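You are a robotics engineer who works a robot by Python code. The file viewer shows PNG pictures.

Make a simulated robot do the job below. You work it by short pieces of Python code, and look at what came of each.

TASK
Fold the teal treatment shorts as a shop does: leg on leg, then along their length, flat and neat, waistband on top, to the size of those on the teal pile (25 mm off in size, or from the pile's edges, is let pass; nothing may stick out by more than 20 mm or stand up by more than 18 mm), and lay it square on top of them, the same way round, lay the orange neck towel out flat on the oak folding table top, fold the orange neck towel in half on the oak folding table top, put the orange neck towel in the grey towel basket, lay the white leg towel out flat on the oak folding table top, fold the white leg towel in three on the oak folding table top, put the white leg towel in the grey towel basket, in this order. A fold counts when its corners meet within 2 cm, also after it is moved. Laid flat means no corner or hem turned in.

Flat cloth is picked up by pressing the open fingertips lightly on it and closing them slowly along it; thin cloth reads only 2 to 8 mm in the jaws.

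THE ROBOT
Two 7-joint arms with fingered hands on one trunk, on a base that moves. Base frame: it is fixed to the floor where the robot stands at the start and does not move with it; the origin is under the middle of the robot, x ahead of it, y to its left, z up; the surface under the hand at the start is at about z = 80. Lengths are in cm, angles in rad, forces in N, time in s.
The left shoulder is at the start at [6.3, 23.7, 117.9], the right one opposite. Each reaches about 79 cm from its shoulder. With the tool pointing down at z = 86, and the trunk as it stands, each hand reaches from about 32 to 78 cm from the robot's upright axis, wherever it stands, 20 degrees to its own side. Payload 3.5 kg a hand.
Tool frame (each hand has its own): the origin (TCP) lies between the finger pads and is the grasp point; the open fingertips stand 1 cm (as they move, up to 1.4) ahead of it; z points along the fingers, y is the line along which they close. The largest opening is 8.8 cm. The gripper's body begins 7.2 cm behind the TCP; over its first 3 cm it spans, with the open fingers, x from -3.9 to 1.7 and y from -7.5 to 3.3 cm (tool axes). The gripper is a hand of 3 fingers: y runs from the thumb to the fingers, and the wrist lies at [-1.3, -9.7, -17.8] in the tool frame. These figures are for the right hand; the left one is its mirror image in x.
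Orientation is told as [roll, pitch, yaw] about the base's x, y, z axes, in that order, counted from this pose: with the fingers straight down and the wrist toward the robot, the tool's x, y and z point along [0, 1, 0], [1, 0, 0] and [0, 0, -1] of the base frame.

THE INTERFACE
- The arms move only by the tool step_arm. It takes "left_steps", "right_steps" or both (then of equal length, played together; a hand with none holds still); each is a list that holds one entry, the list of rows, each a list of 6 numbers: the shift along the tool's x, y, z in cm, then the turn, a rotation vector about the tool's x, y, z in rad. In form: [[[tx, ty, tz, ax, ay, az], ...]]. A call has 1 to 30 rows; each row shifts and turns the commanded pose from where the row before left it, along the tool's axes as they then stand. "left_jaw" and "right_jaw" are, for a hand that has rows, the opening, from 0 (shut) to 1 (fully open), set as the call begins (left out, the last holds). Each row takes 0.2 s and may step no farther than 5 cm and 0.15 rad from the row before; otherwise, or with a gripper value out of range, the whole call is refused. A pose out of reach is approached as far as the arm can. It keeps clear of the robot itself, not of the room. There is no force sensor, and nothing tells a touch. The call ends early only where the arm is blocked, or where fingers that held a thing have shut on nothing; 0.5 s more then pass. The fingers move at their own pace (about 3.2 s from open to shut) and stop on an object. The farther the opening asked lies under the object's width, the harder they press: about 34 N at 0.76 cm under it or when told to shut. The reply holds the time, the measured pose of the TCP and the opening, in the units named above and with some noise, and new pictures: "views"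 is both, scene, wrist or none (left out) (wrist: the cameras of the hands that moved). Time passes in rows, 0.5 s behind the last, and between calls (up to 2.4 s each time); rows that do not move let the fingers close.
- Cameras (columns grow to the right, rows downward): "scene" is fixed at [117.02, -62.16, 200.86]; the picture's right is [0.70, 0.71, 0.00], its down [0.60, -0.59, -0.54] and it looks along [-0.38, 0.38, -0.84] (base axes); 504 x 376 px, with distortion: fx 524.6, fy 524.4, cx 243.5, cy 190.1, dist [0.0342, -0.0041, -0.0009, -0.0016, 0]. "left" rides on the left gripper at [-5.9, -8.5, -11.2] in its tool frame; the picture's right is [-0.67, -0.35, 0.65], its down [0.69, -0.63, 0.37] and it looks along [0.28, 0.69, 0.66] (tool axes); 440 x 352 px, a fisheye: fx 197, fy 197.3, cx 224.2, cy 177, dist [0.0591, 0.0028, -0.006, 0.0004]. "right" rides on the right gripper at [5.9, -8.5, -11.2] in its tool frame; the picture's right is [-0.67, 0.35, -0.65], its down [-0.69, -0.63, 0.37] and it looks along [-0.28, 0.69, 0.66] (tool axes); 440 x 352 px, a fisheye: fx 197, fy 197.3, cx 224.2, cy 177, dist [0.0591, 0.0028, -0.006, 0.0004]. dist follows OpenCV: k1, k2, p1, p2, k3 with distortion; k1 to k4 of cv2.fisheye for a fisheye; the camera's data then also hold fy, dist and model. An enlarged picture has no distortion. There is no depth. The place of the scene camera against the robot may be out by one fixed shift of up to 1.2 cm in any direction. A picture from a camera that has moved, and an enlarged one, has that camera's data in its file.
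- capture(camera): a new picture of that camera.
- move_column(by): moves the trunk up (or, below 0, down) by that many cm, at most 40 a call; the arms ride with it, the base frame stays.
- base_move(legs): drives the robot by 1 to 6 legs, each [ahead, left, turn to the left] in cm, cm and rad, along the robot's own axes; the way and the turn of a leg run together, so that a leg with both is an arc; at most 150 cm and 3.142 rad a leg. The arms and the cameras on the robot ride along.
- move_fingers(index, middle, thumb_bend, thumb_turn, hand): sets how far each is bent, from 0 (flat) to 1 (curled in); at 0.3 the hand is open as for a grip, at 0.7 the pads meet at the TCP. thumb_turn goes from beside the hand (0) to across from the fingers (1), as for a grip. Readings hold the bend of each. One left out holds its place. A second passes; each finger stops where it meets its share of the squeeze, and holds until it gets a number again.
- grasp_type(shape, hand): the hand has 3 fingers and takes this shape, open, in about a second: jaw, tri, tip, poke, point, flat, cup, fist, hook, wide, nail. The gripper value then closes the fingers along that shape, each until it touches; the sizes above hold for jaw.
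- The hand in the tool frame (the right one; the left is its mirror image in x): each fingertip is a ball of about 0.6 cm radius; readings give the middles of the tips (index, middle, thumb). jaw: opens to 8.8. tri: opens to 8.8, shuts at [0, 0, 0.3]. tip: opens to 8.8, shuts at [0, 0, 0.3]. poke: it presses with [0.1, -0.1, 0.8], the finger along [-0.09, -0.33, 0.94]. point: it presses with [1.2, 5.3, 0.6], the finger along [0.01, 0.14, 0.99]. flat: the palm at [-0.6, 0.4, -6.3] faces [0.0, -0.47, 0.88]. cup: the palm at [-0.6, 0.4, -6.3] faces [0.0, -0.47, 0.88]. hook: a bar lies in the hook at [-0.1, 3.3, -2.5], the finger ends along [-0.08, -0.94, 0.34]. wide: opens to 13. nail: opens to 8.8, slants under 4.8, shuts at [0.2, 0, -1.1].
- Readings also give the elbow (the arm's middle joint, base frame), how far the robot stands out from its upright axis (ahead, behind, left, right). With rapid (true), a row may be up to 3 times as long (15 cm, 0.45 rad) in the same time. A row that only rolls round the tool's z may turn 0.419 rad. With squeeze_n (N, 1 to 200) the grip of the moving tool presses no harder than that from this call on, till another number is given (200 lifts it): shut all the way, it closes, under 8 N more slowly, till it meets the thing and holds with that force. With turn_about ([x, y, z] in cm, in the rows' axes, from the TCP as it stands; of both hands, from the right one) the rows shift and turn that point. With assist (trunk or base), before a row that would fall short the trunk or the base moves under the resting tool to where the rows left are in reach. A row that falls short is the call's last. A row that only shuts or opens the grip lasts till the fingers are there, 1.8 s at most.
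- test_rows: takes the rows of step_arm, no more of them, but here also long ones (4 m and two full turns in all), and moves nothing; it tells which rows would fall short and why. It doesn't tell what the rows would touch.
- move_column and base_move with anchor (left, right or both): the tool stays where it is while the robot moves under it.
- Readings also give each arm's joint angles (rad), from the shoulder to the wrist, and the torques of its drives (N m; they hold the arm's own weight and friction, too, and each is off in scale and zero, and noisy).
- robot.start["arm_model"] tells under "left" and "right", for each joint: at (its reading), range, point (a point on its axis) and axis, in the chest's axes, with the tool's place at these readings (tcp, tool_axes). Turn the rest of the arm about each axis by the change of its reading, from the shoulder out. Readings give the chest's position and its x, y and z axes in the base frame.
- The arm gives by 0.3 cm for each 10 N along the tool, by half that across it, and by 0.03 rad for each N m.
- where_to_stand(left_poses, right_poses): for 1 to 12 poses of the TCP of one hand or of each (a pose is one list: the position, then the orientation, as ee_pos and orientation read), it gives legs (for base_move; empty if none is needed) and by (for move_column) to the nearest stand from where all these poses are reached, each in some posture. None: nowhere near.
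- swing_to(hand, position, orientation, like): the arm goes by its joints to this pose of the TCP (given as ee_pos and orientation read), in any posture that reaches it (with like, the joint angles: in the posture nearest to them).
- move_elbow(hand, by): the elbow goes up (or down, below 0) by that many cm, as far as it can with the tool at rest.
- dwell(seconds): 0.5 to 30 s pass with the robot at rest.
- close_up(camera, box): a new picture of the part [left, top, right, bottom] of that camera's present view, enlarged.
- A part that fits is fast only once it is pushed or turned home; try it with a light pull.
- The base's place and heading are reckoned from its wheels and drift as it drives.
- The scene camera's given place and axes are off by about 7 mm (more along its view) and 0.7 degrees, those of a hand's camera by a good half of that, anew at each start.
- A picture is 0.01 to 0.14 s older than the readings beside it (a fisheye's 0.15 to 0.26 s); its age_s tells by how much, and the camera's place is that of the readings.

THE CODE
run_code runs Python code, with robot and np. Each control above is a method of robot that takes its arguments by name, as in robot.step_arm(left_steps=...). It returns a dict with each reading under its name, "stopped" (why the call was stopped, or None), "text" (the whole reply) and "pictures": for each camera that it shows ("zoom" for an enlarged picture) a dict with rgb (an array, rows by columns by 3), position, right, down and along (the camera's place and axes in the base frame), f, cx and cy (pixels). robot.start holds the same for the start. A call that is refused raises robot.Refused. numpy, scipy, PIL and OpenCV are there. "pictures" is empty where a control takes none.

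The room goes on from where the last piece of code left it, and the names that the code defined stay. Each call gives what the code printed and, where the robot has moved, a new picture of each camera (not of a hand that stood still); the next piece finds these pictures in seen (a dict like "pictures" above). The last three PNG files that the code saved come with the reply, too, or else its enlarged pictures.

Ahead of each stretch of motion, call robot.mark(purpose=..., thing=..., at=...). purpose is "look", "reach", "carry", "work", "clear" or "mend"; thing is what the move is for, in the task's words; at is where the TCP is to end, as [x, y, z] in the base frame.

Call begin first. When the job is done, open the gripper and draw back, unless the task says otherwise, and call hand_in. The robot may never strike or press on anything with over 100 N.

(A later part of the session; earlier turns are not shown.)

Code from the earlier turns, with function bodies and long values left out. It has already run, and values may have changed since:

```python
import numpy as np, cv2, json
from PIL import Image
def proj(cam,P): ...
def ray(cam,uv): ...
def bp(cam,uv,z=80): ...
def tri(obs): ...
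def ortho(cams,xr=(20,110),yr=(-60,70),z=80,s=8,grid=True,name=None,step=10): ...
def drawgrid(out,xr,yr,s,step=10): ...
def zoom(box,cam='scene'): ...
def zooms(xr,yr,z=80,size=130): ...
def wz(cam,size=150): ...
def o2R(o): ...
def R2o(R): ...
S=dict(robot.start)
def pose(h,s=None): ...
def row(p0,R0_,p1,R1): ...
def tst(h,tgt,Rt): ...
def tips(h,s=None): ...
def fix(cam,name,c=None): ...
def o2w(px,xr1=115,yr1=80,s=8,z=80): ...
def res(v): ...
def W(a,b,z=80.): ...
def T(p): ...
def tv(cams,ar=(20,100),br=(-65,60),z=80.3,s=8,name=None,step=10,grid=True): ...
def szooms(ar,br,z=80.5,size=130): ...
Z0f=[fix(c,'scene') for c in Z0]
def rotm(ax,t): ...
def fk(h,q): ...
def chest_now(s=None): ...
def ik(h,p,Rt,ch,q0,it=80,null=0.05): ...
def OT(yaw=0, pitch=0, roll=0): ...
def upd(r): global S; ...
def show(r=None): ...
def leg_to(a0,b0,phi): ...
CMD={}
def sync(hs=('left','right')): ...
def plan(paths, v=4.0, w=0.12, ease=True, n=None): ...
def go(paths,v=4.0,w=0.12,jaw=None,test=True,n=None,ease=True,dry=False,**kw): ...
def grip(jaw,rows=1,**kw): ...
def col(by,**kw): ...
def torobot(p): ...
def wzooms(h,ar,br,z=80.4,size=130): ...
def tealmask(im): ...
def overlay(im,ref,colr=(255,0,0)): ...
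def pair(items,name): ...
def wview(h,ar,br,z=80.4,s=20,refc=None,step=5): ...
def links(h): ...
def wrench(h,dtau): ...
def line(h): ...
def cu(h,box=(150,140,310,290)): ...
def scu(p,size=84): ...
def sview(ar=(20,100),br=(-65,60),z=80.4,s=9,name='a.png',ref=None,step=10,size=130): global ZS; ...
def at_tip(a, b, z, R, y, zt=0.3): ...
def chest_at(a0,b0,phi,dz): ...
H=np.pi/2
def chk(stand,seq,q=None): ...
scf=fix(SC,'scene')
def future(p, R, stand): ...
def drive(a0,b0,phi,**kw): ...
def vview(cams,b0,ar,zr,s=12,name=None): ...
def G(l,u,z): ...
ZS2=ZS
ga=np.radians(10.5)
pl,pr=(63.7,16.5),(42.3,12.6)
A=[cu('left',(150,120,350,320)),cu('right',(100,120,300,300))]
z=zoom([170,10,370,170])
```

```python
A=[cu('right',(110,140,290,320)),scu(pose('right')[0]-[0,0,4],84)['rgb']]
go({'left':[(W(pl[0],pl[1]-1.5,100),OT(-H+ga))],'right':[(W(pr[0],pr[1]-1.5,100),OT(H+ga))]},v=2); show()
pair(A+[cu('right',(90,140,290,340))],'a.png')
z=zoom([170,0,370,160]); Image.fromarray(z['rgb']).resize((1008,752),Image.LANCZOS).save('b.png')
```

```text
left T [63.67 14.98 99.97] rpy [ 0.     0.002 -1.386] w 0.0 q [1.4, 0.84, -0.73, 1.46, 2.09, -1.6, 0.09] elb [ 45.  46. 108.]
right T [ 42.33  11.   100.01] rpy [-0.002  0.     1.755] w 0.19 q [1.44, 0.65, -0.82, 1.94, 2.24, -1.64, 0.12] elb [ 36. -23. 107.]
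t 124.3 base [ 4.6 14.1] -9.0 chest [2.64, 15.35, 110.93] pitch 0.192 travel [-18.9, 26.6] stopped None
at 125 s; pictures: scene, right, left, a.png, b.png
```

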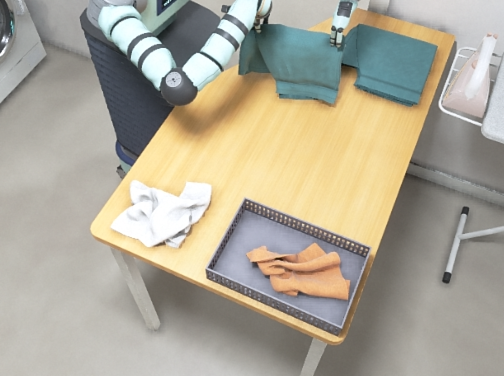

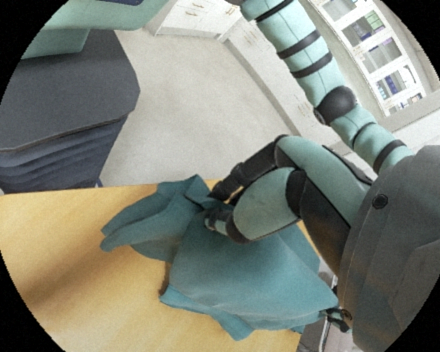

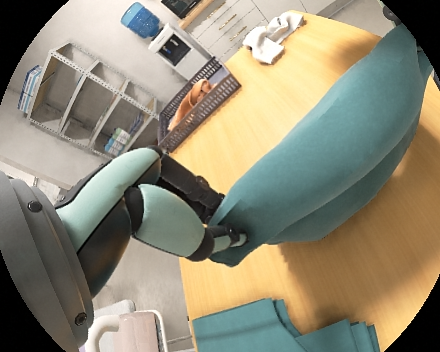

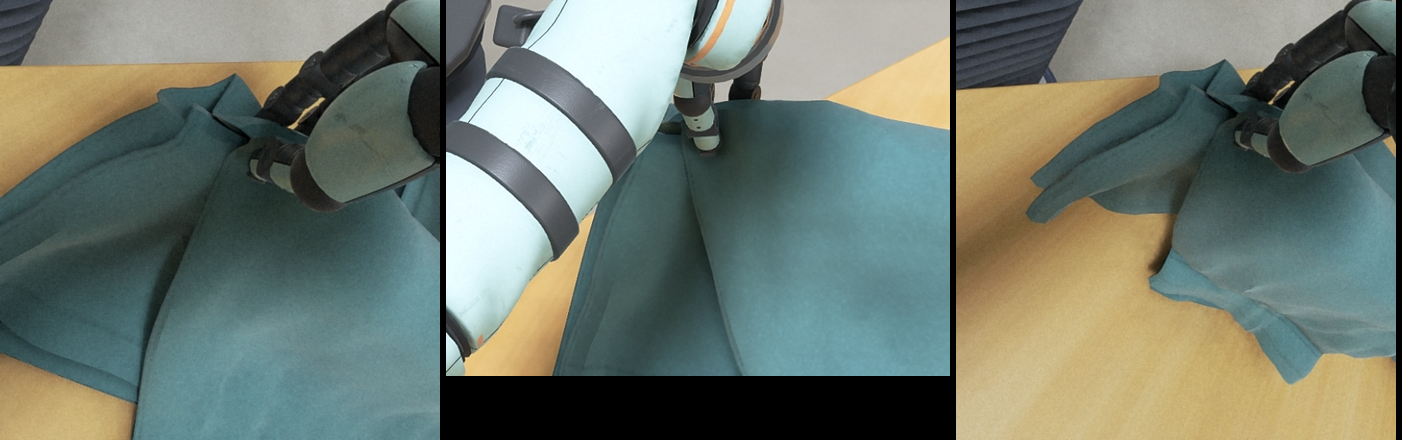

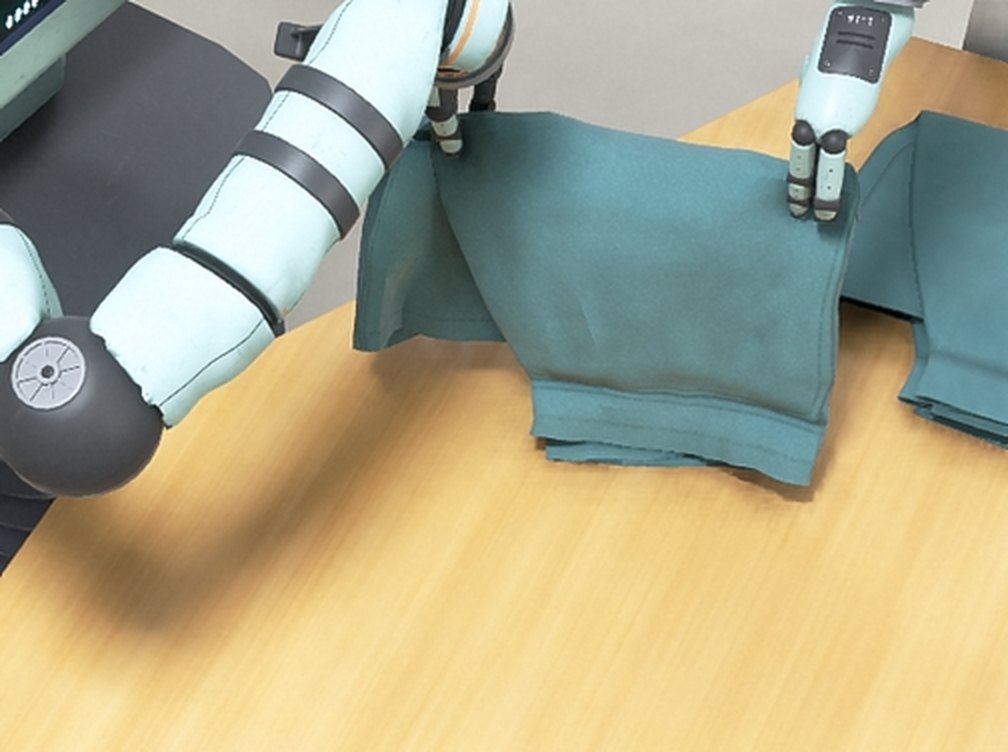

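```python
def clear_tab(a0,b0):
    p=np.array([a0,b0]); d=[]
    for A_,B_ in[((24.7,-56),(24.7,-3)),((24.7,-3),(58,57))]:
        A_,B_=np.array(A_),np.array(B_); t=np.clip((p-A_)@(B_-A_)/((B_-A_)@(B_-A_)),0,1); d.append(np.linalg.norm(p-A_-t*(B_-A_)))
    return min(d)
def wdist(h,p,R,ch):
    w=p+R@np.array([-1.3 if h=='right' else 1.3,-9.7,-17.8]); sh=ch[0]+ch[1]@np.array([5.3,-23.8 if h=='right' else 23.8,1]); return np.linalg.norm(w-sh)
seq={'left':[(W(87.8,18,108),OT(-H)),(W(87.8,33,96),OT(-H)),(W(87.8,45,85),OT(-H))],
     'right':[(W(66,18,108),OT(H)),(W(66,33,96),OT(H)),(W(66,45,85),OT(H))]}
res_=[]
for b0 in range(15,56,5):
  for a0 in np.arange(0,32,1.):
    if not 24.5<=clear_tab(a0,b0)<25.5: continue
    for phi in range(-40,11,5):
      for dz in(-3,-6,-10,-14):
        ch=chest_at(a0,b0,phi,dz); res_.append((round(max(wdist(h,p,R,ch) for h in seq for p,R in seq[h]),1),a0,b0,phi,dz))
res_.sort(); print(res_[:8]); print([r for r in res_ if r[4]==-6][:8]); print([r for r in res_ if r[4]==-10][:8])
```

```text
[(np.float64(56.2), np.float64(26.0), 50, -40, -10), (np.float64(56.4), np.float64(26.0), 50, -40, -14), (np.float64(56.5), np.float64(26.0), 50, -40, -6), (np.float64(56.8), np.float64(23.0), 45, -40, -10), (np.float64(56.9), np.float64(23.0), 45, -40, -6), (np.float64(56.9), np.float64(25.0), 50, -40, -10), (np.float64(56.9), np.float64(26.0), 50, -40, -3), (np.float64(57.1), np.float64(25.0), 50, -40, -14)]
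[(np.float64(56.5), np.float64(26.0), 50, -40, -6), (np.float64(56.9), np.float64(23.0), 45, -40, -6), (np.float64(57.2), np.float64(25.0), 50, -40, -6), (np.float64(57.8), np.float64(23.0), 45, -35, -6), (np.float64(58.2), np.float64(20.0), 40, -35, -6), (np.float64(58.4), np.float64(28.0), 55, -40, -6), (np.float64(58.5), np.float64(26.0), 50, -35, -6), (np.float64(59.3), np.float64(25.0), 50, -35, -6)]
[(np.float64(56.2), np.float64(26.0), 50, -40, -10), (np.float64(56.8), np.float64(23.0), 45, -40, -10), (np.float64(56.9), np.float64(25.0), 50, -40, -10), (np.float64(57.4), np.float64(20.0), 40, -35, -10), (np.float64(57.5), np.float64(23.0), 45, -35, -10), (np.float64(58.0), np.float64(28.0), 55, -40, -10), (np.float64(58.2), np.float64(26.0), 50, -35, -10), (np.float64(58.8), np.float64(20.0), 40, -40, -10)]
at 125 s; pictures: none, as the robot has not moved
```

```python
st=(22,44,-22); gp=np.radians(1.5)
fl=future(W(87.8,19,109),OT(-H+gp,-.35),st); fr=future(W(66.05,18.4,109),OT(H+gp),st); print(T(fl[0]),T(fr[0]))
go({'left':[(W(65,13.5,105),OT(-H+ga,-.1)),fl],'right':[(W(43.7,9.4,105),OT(H+ga)),fr]},v=2.2); show()
```

```text
[ 74.37218996   4.55793407 109.        ] [ 53.31727481  -0.92960163 109.        ]
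left T [ 74.33   4.49 109.  ] rpy [ 0.002 -0.351 -1.315] w 0.0 q [1.7, 0.46, -0.57, 0.66, 2.03, -1.41, -0.34] elb [ 47.  32. 114.]
right T [ 53.27  -1.09 108.95] rpy [-0.003  0.003  1.822] w 0.19 q [1.64, 0.79, -0.77, 1.38, 2.75, -2.06, -0.2] elb [ 36. -26. 114.]
t 129.7 base [ 4.6 14.1] -9.0 chest [2.73, 15.3, 110.93] pitch 0.192 travel [-18.9, 26.6] stopped None
at 130 s; pictures: scene, right, left
```

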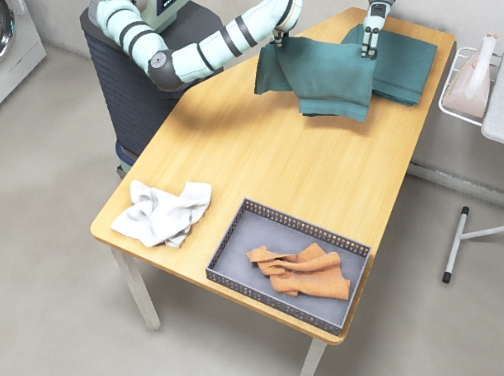

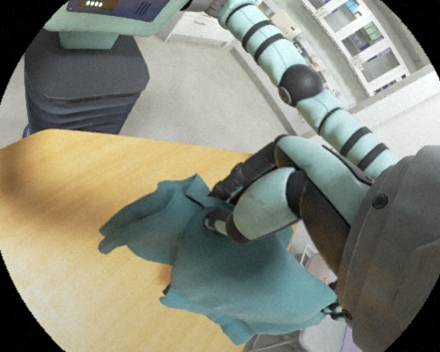

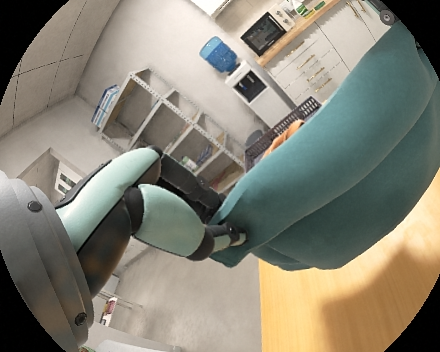

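```python
drive(*st); show()
zs=[fix(zoom([u,v,u+130,v+97]),'scene') for u in(270,370) for v in(0,60,)]
_=vview(zs,T(pose('left')[0])[1]-.5,(52,97),(78,115),16,'a.png')
z=zoom([270,0,470,150]); Image.fromarray(z['rgb']).resize((1008,752),Image.LANCZOS).save('b.png')
```

```text
STOPPED stopped in leg 1: the robot was blocked; the commanded pose is now the measured one
left T [ 87.64  17.32 108.95] rpy [ 0.002 -0.351 -1.542] w 0.0 q [1.7, 0.46, -0.57, 0.66, 2.03, -1.41, -0.34] elb [ 67.  51. 113.]
right T [ 65.94  16.63 108.95] rpy [-0.003  0.003  1.595] w 0.15 q [1.64, 0.79, -0.77, 1.37, 2.75, -2.06, -0.2] elb [ 43.  -3. 114.]
t 135.7 base [21.8 42.6] -22.1 chest [9.67, 46.97, 110.92] pitch 0.193 travel [-18.8, 26.6] stopped stopped in leg 1: the robot was blocked; the commanded pose is now the measured one
at 136 s; pictures: scene, right, left, a.png, b.png
```

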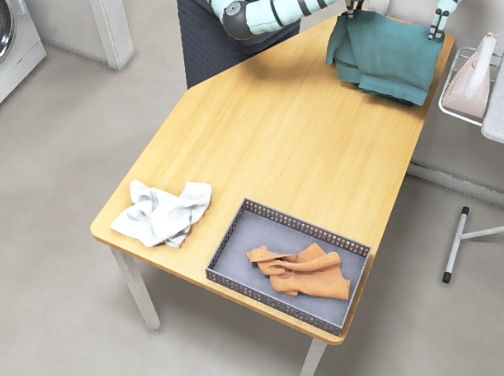

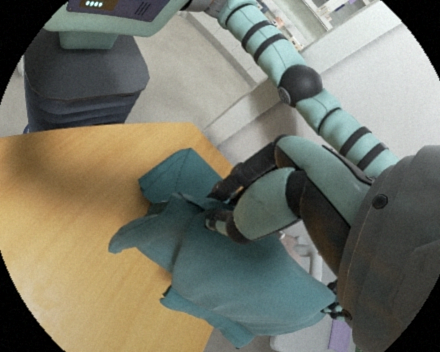

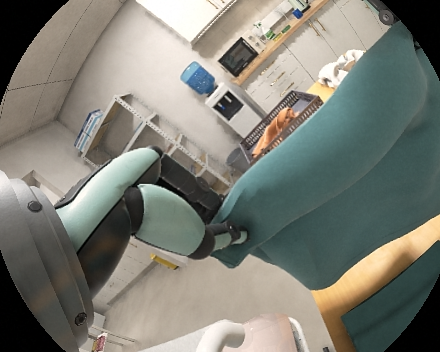

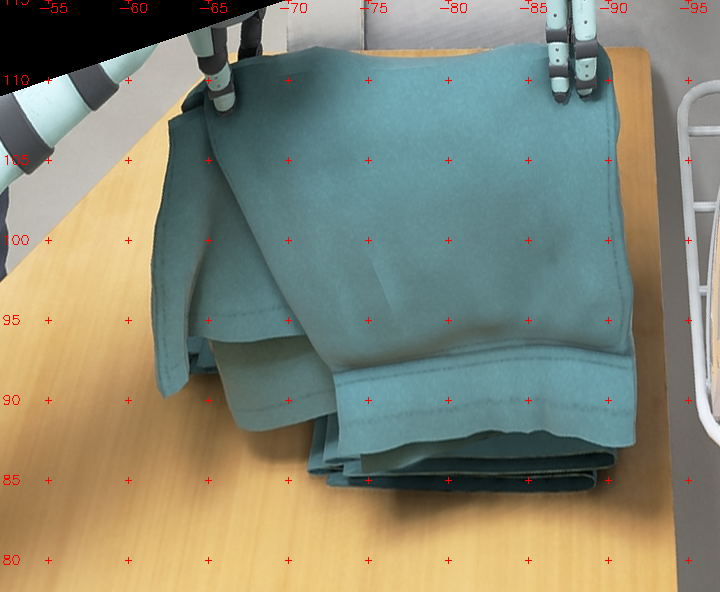

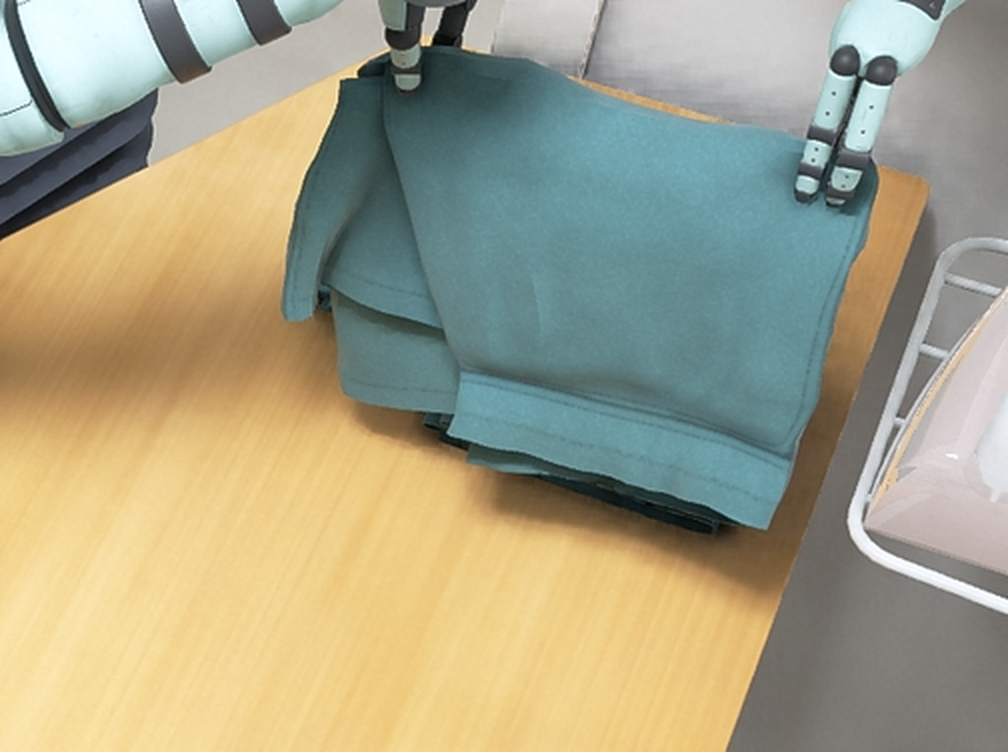

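```python
pair([cu('right',(90,150,290,350)),cu('left',(180,20,440,330)),cu('right',(140,170,250,260))],'a.png')
Image.fromarray(cv2.resize(zoom([0,20,300,220],'right')['rgb'],None,fx=2,fy=2,interpolation=cv2.INTER_CUBIC)).save('b.png')
_=sview((20,100),(-30,62),80.,9,ref=Z0f,name='c.png')
```

```text
at 139 s; pictures: a.png, b.png, c.png
```

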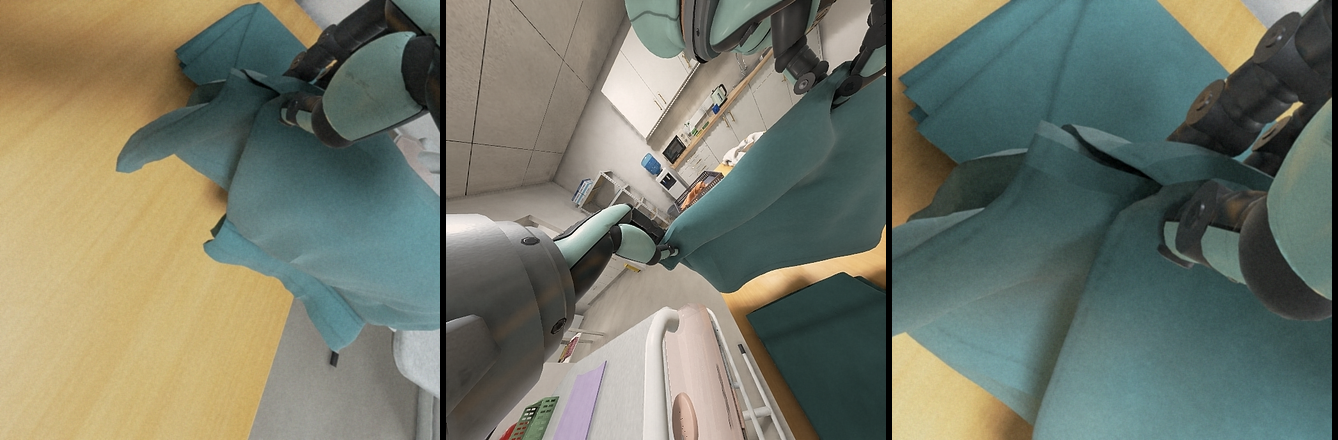

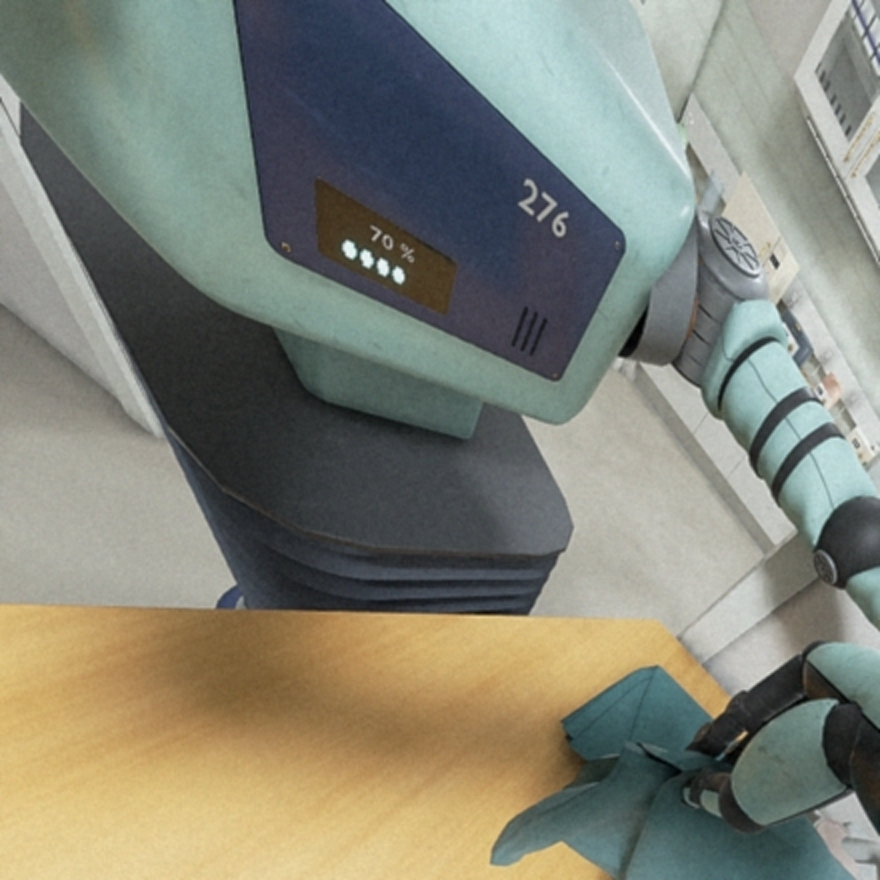

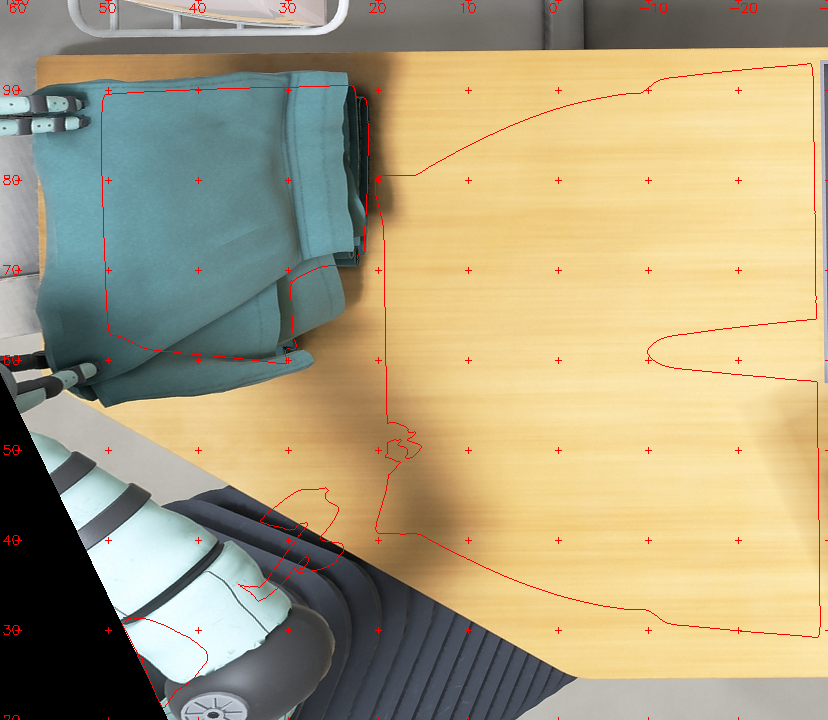

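```python
zr=fix(zoom([150,20,350,180],'right'),'right'); zs_=fix(zoom([330,0,504,130]),'scene')
Image.fromarray(cv2.resize(zr['rgb'],None,fx=2,fy=2,interpolation=cv2.INTER_CUBIC)).save('a.png')
Image.fromarray(cv2.resize(zs_['rgb'],None,fx=2,fy=2,interpolation=cv2.INTER_CUBIC)).save('b.png')
cr=fix(robot.capture(camera='right')['pictures']['right'],'right')
_=tv([cr,zr],(0,130),(20,130),0,6,name='c.png')
print([T(bp(scf,p,0)).round(1) for p in[(410,178),(504,207)]])
print(links('left'),S['left_joint torques'])
```

```text
[array([100.7,  57.3,   0. ]), array([142.4,  60.1,   0. ])]
[[ 34.6  55.9 110.3]
 [ 39.   60.6 112. ]
 [ 47.8  58.2 111.8]
 [ 67.5  50.6 113.3]
 [ 75.6  45.7 115.2]
 [ 88.1  32.8 122.6]
 [ 88.3  28.2 119.6]] [17.15, 4.84, 3.6, 3.49, 0.35, 0.53, 0.16]
at 140 s; pictures: a.png, b.png, c.png
```

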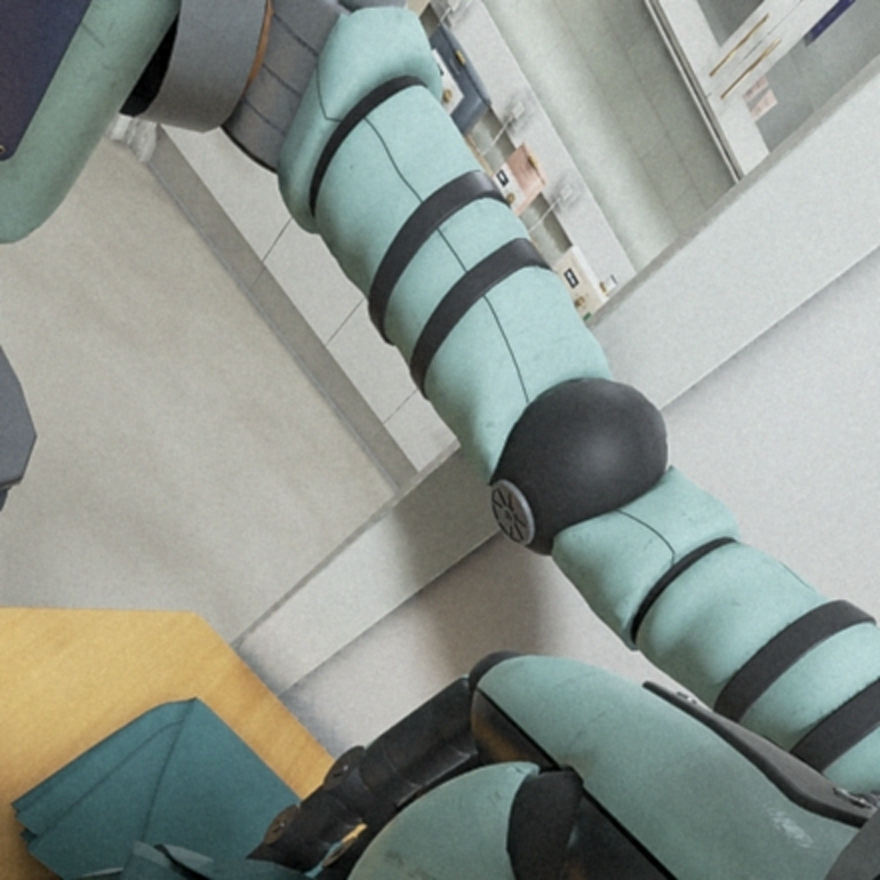

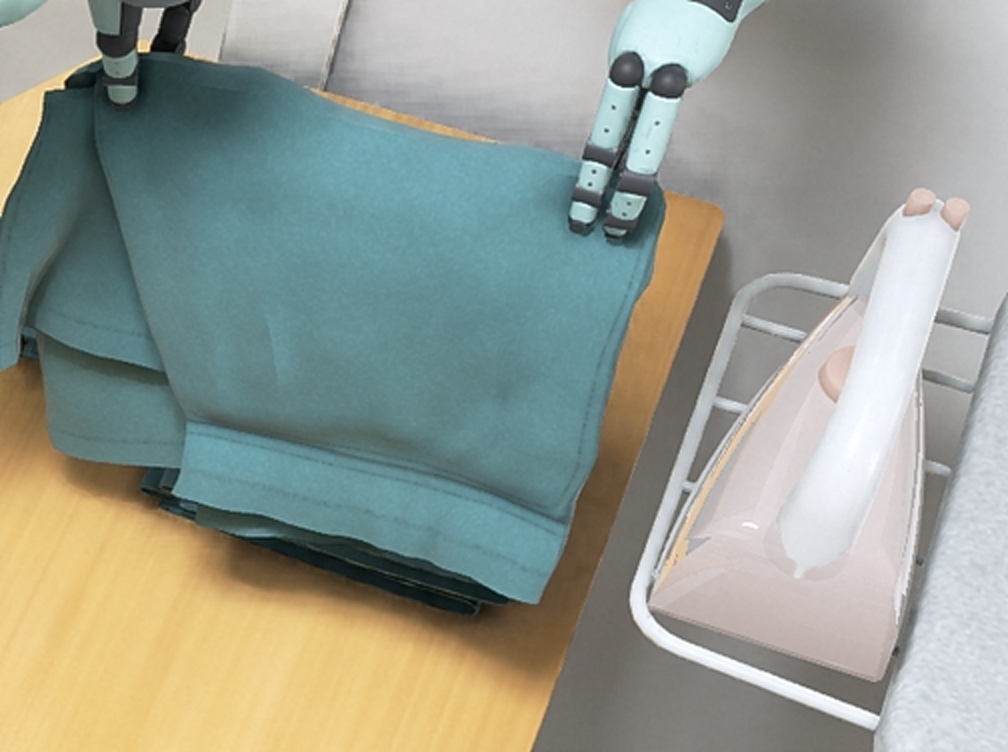

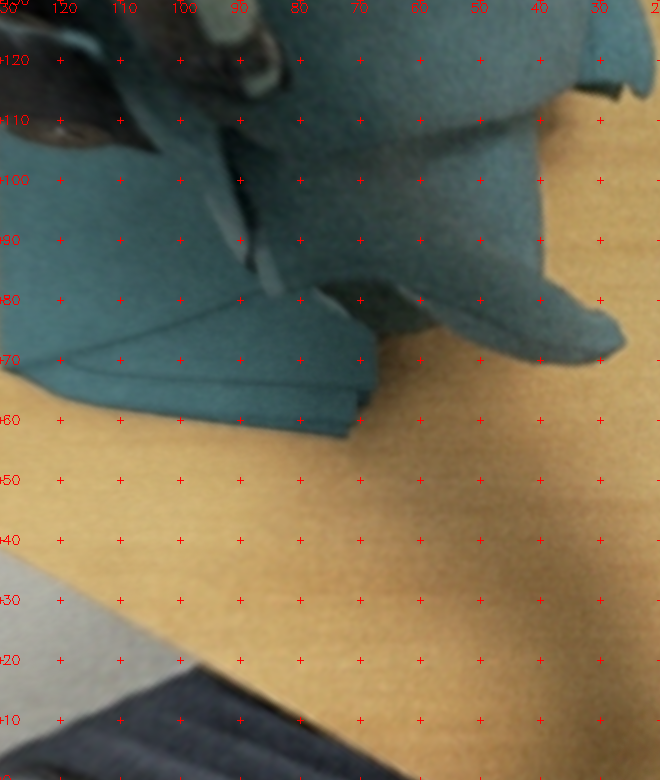

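```python
def vedge(obs):
    A=[];B=[]
    for c,uv in obs:
        d=ray(c,np.array(uv)/2)[:2]; d/=np.linalg.norm(d); n=np.array([-d[1],d[0]]); A.append(n); B.append(n@c['position'][:2])
    return T(np.r_[np.linalg.lstsq(np.array(A),np.array(B),rcond=None)[0],0]).round(1)
print(vedge([(zr,(250,632)),(zr,(860,78)),(zs_,(222,52)),(zs_,(234,3))]))
print(vedge([(zr,(285,690)),(zr,(870,250)),(zs_,(326,85)),(zs_,(346,3))]))
```

```text
[62.4 62.5  0. ]
[69.3 60.7  0. ]
at 140 s; pictures: none, as the robot has not moved
```

```python
robot.mark(purpose='mend',thing='teal treatment shorts',at=W(41,13,84).tolist())
drive(3.5,11,-10); show()
wp=[(-7,105),(-1,101),(5,97.5),(10,92),(13,84)]
P={'left':[(W(63,b,z),OT(-H,-.25)) for b,z in wp],'right':[(W(41.3,b,z),OT(H,0)) for b,z in wp]}
go({h:P[h][:1] for h in P},v=2.5)
go({h:P[h][1:] for h in P},v=2); show()
_=sview((25,77),(-25,40),81,14,step=5)
z=zoom([170,20,370,180]); Image.fromarray(z['rgb']).resize((1008,752),Image.LANCZOS).save('b.png')
```

```text
left T [ 73.03   0.28 108.98] rpy [ 0.003 -0.351 -1.334] w 0.0 q [1.7, 0.46, -0.57, 0.66, 2.03, -1.41, -0.34] elb [ 46.  29. 113.]
right T [ 51.95  -4.88 108.97] rpy [-0.003  0.002  1.802] w 0.15 q [1.64, 0.79, -0.77, 1.37, 2.75, -2.06, -0.2] elb [ 34. -29. 114.]
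t 142.5 base [ 3.4 10.8] -9.8 chest [2.7, 12.1, 110.93] pitch 0.192 travel [-18.8, 26.6] stopped None
left T [62.97 13.27 84.05] rpy [-0.002 -0.251 -1.569] w 0.0 q [0.96, 0.69, -0.5, 1.33, 2.04, -1.42, -0.57] elb [40. 43. 96.]
right T [41.38 12.99 83.97] rpy [-0.005  0.002  1.576] w 0.15 q [1.16, 0.45, -1.02, 1.87, 1.66, -1.4, 0.12] elb [ 32. -23.  96.]
t 149.8 base [ 3.4 10.8] -9.8 chest [2.53, 12.31, 110.91] pitch 0.191 travel [-18.8, 26.6] stopped None
at 150 s; pictures: scene, right, left, a.png, b.png
```

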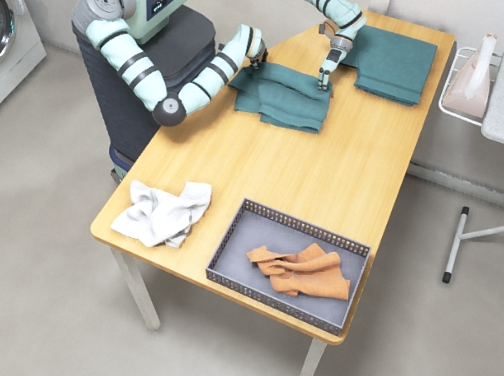

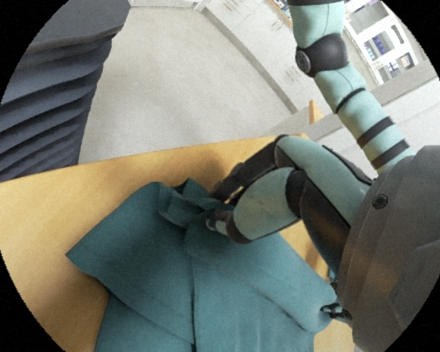

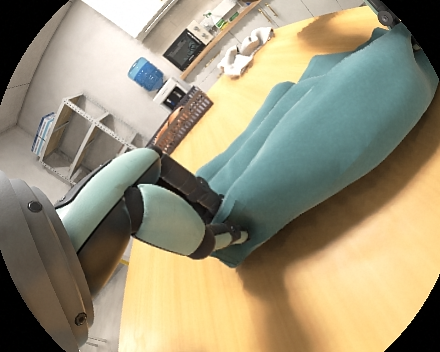

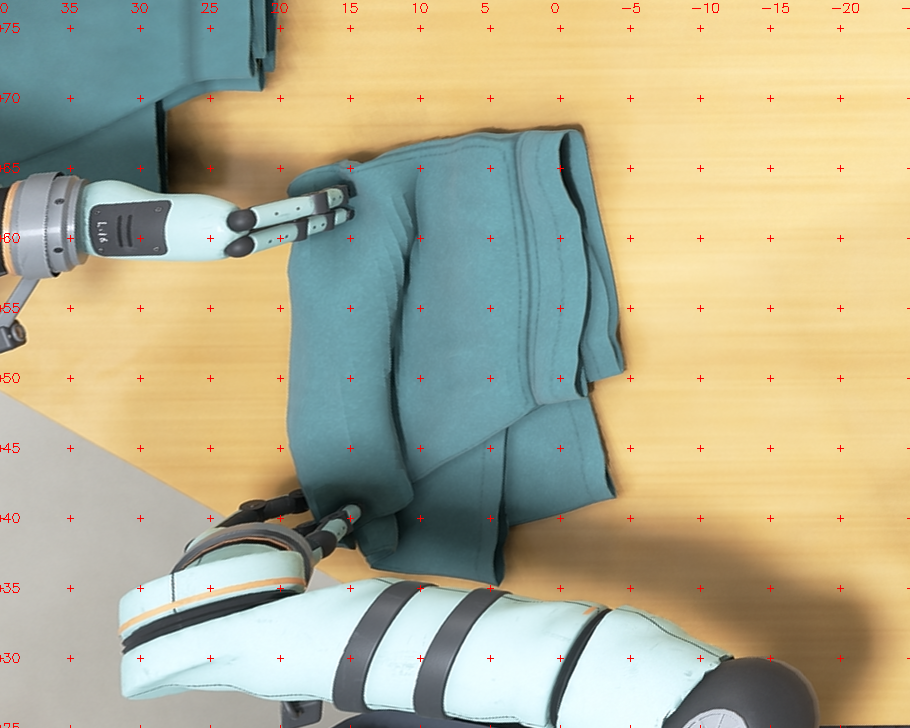

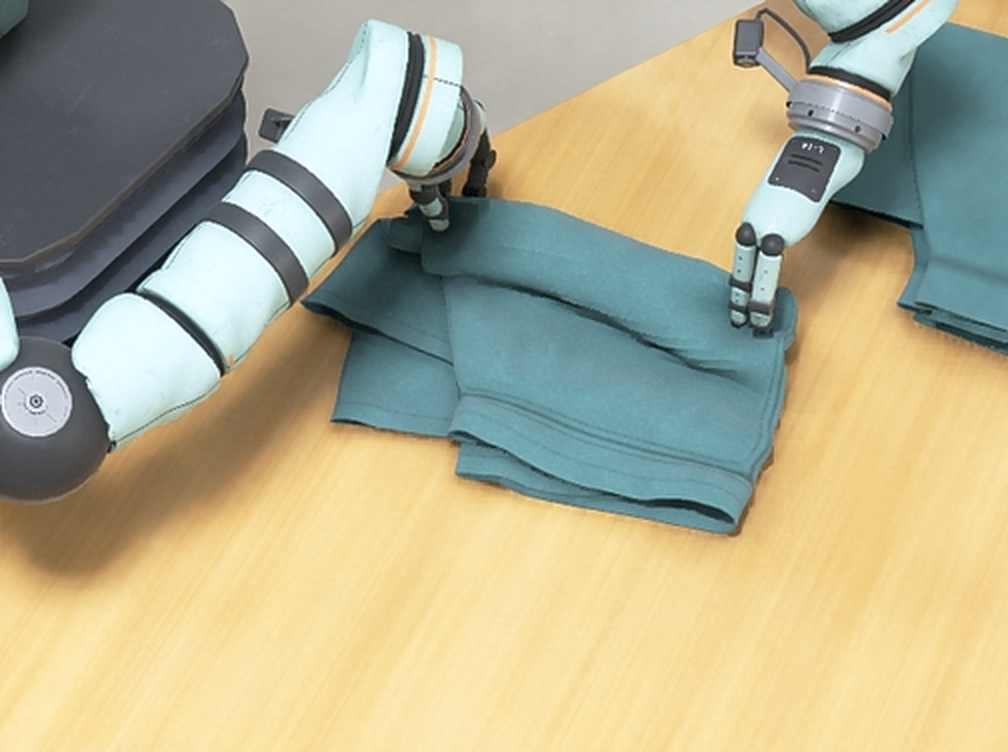

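```python
grip({'left':.6,'right':.6})
go({'left':[(W(63,13,89),OT(-H,-.2)),(W(65,7,95),OT(-H,0))],'right':[(W(41.3,13,89),OT(H,0)),(W(47,-9,95),OT(H,0))]},v=3.5); show()
_=sview((25,77),(-25,40),80.8,14,step=5); ZS3=ZS
pair([wview('left',(32,73),(-12,26),80.8,15,ZS3),wview('right',(32,73),(-12,26),80.8,15,ZS3)],'b.png')
```

```text
left T [65.03  7.05 94.98] rpy [ 0.002  0.002 -1.571] w 5.36 q [1.4, 0.62, -0.71, 1.17, 2.06, -1.64, -0.2] elb [ 46.  36. 106.]
right T [47.08 -8.99 94.89] rpy [-0.005  0.002  1.574] w 5.24 q [1.17, 0.98, -0.69, 1.83, 2.34, -1.68, -0.24] elb [ 27. -36. 105.]
t 156.8 base [ 3.4 10.8] -9.8 chest [2.61, 12.19, 110.97] pitch 0.191 travel [-18.8, 26.6] stopped None
at 157 s; pictures: scene, right, left, a.png, b.png
```

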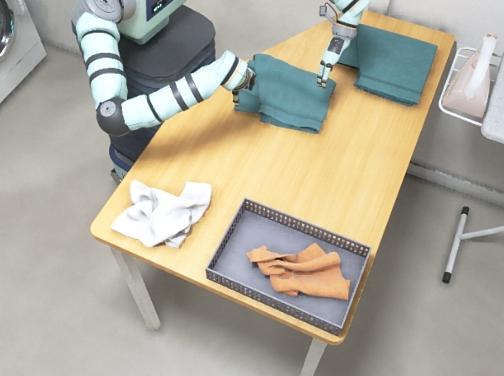

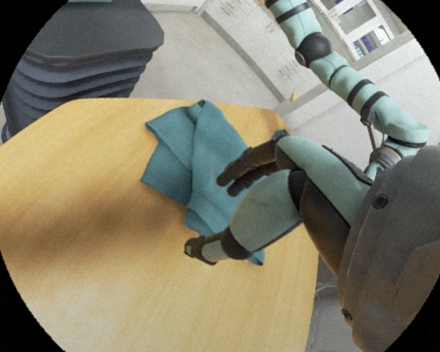

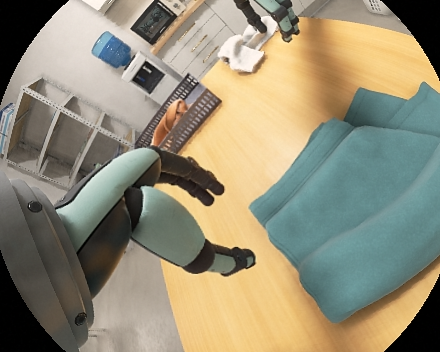

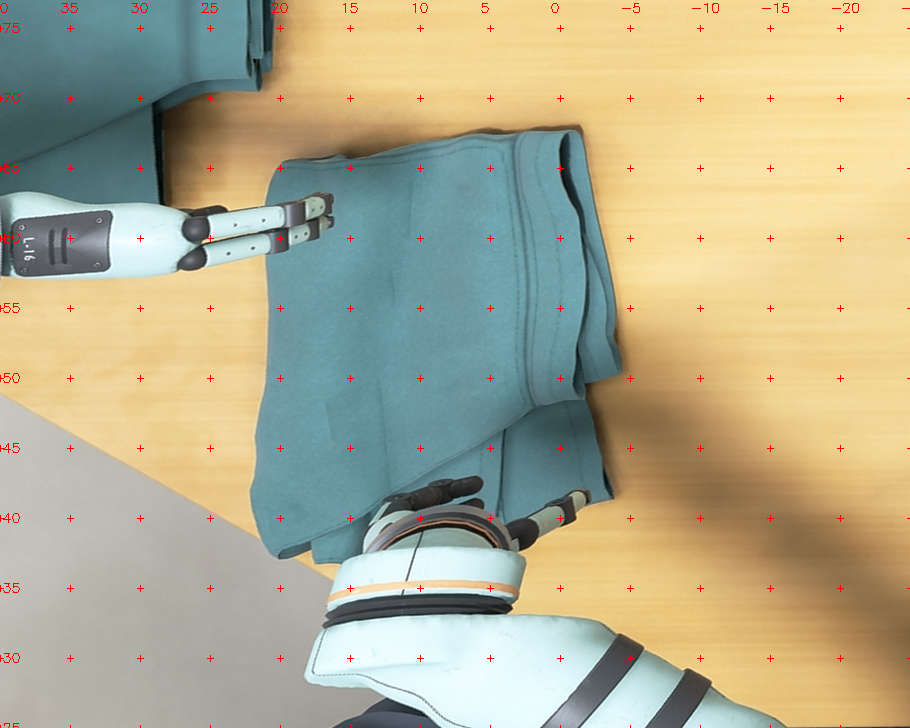

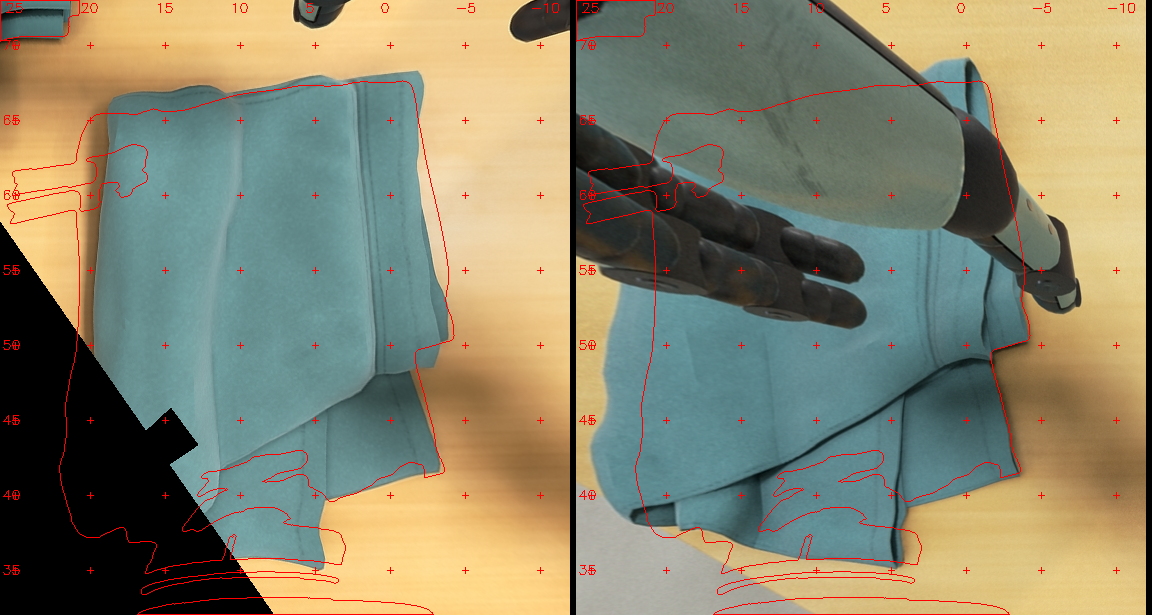

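```python
def pinch(tg,z,jaw=.6,hover=4,v=2.5,via=None,close=True,n=11):
    # tg: {hand:(a,b,R)}; z: height of the TCP at the touch (a number or one per hand)
    zz=z if isinstance(z,dict) else {h:z for h in tg}
    go({h:(via[h] if via else [])+[(W(a,b,zz[h]+hover),R),(W(a,b,zz[h]+.9),R)] for h,(a,b,R) in tg.items()},v=v,jaw={h:jaw for h in tg})
    go({h:[(W(a,b,zz[h]),R)] for h,(a,b,R) in tg.items()},v=.6,test=False)
    for h in tg: print(line(h))
    if close: shut(list(tg),n)
def shut(hs,n=11):
    go({h:[(CMD[h][0]+[0,0,.04],CMD[h][1])] for h in hs},test=False,jaw={h:0 for h in hs},n=n,ease=False)
    for h in hs: print(line(h),S[h+'_grip_width'],S[h+'_fingertips'])
sync()
robot.mark(purpose='mend',thing='teal treatment shorts',at=W(56,31,85).tolist())
pinch({'left':(58,-.8,OT(.1))},81.1,jaw=.55)
go({'left':[(W(58,2,87),OT(.1))]},v=2)
pair([scu(pose('left')[0]-[0,0,4],100)['rgb'],cu('left',(150,100,370,320))],'a.png'); show()
```

```text
TEST 19 left hand would fall short: row 18, 19 (row 18: the arm would meet the other arm; short by 1.2 cm and 0.0 rad; the last pose is in reach with the trunk moved by -5.0 cm; with assist the robot looks for a place from which the rows are in reach)
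left fingertips at the last pose, as now bent (base frame): [[58.1, 19.4, 81.6], [57.5, 20.7, 81.7], [52.0, 17.1, 81.7]]
Traceback (most recent call last):
  File "code59", line 14, in <module>
    pinch({'left':(58,-.8,OT(.1))},81.1,jaw=.55)
    ~~~~~^^^^^^^^^^^^^^^^^^^^^^^^^^^^^^^^^^^^^^^
  File "code59", line 5, in pinch
    go({h:(via[h] if via else [])+[(W(a,b,zz[h]+hover),R),(W(a,b,zz[h]+.9),R)] for h,(a,b,R) in tg.items()},v=v,jaw={h:jaw for h in tg})
    ~~^^^^^^^^^^^^^^^^^^^^^^^^^^^^^^^^^^^^^^^^^^^^^^^^^^^^^^^^^^^^^^^^^^^^^^^^^^^^^^^^^^^^^^^^^^^^^^^^^^^^^^^^^^^^^^^^^^^^^^^^^^^^^^^^^^
  File "code13", line 29, in go
    if 'fall short' in t: raise Exception('short')
                          ^^^^^^^^^^^^^^^^^^^^^^^^
Exception: short
at 157 s; pictures: scene
```

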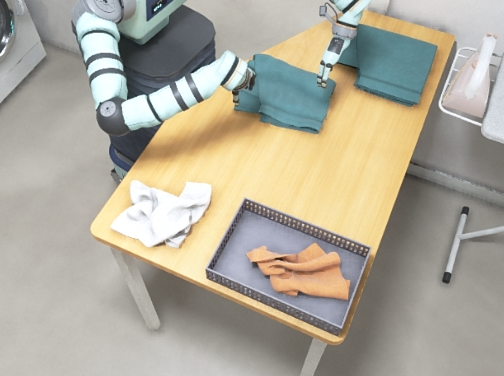

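```python
go({'left':[(W(61,4,92),OT(-.7)),(W(58,-.8,85),OT(0))],'right':[(W(41,-13,96),OT(H)),(W(36,-15,96),OT(H))]},v=3,w=.135,jaw={'left':.55})
pinch({'left':(58,-.8,OT(0))},81.1,jaw=.55,hover=2)
go({'left':[(W(58,2,87),OT(0))]},v=2)
pair([scu(pose('left')[0]-[0,0,4],100)['rgb'],cu('left',(150,100,370,320))],'a.png'); show()
```

```text
l z 81.48 dz 0.38 a 57.99 b -0.85 tq [9.46, 2.05, 2.82, 1.59, 0.5, -0.05, 0.04] tipz [81.19 81.23 81.21]
l z 81.52 dz 0.38 a 57.92 b -0.89 tq [9.57, 1.59, 2.73, 1.11, 0.22, 0.12, 0.11] tipz [81.35 81.42 81.3 ] 0.0 [[-0.51, -0.17, 0.17], [0.89, 0.1, 0.1], [-0.05, -1.82, 0.22]]
left T [57.94  1.98 86.97] rpy [-0.002  0.002 -0.001] w 0.0 q [1.4, 0.49, -1.13, 1.67, 1.31, -2.02, 2.19] elb [ 45.  32. 103.]
right T [ 36.   -14.99  96.13] rpy [ 0.004 -0.005  1.572] w 5.24 q [0.86, 1.37, -0.45, 2.2, 2.5, -1.56, -0.32] elb [ 16. -43. 108.]
t 168.5 base [ 3.4 10.8] -9.8 chest [2.56, 12.08, 110.97] pitch 0.191 travel [-18.8, 26.6] stopped None
at 168 s; pictures: scene, right, left, a.png
```

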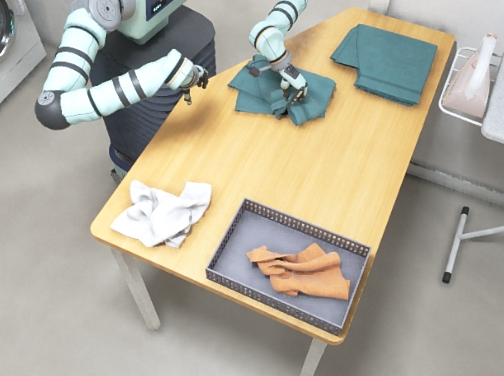

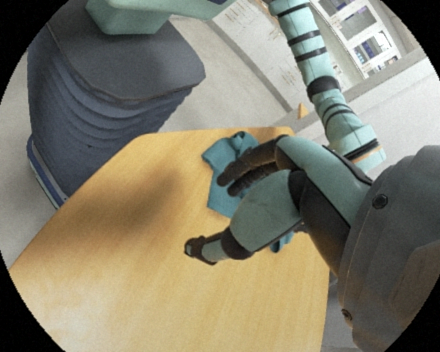

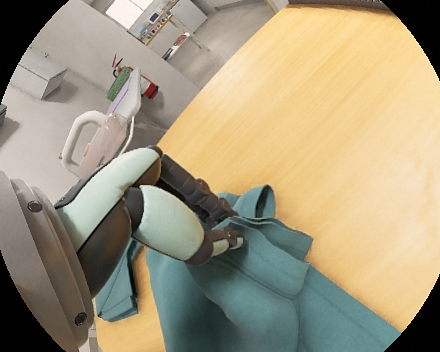

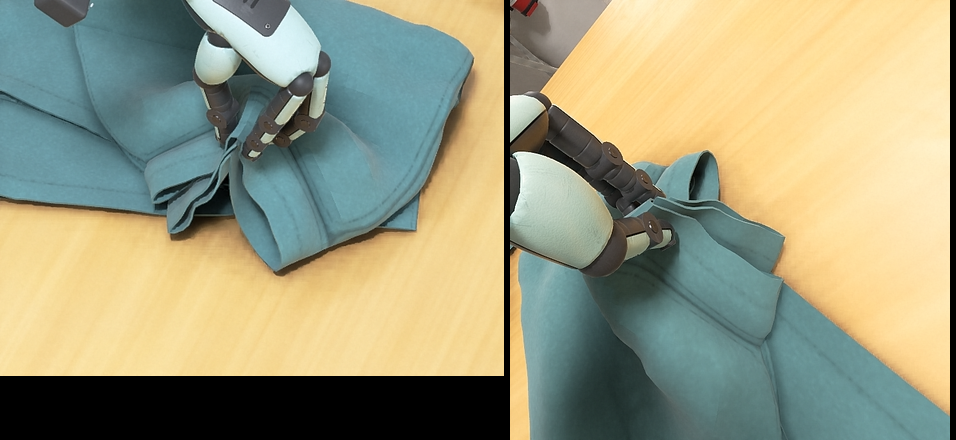

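```python
go({'left':[(W(57,13,97),OT(0)),(W(55,25,95),OT(0)),(W(53,32,86),OT(0))]},v=3)
grip({'left':.6})
go({'left':[(W(54,32,93),OT(-.2)),(W(62,19,97),OT(-H))]},v=3,w=.135); show()
_=sview((25,77),(-15,45),80.5,15,step=5); ZS3=ZS
pair([wview('left',(30,73),(-12,26),80.5,15,ZS3),wview('right',(30,73),(-12,26),80.5,15,ZS3)],'b.png')
```

```text
left T [61.95 19.03 96.91] rpy [-0.004 -0.004 -1.569] w 5.36 q [1.24, 0.99, -0.66, 1.49, 2.28, -1.67, -0.2] elb [ 42.  47. 107.]
right T [ 36.02 -14.93  96.1 ] rpy [ 0.005 -0.003  1.572] w 5.24 q [0.86, 1.38, -0.45, 2.2, 2.51, -1.56, -0.32] elb [ 16. -43. 108.]
t 177.0 base [ 3.4 10.8] -9.8 chest [2.58, 12.16, 110.9] pitch 0.191 travel [-18.8, 26.6] stopped None
at 177 s; pictures: scene, left, a.png, b.png
```

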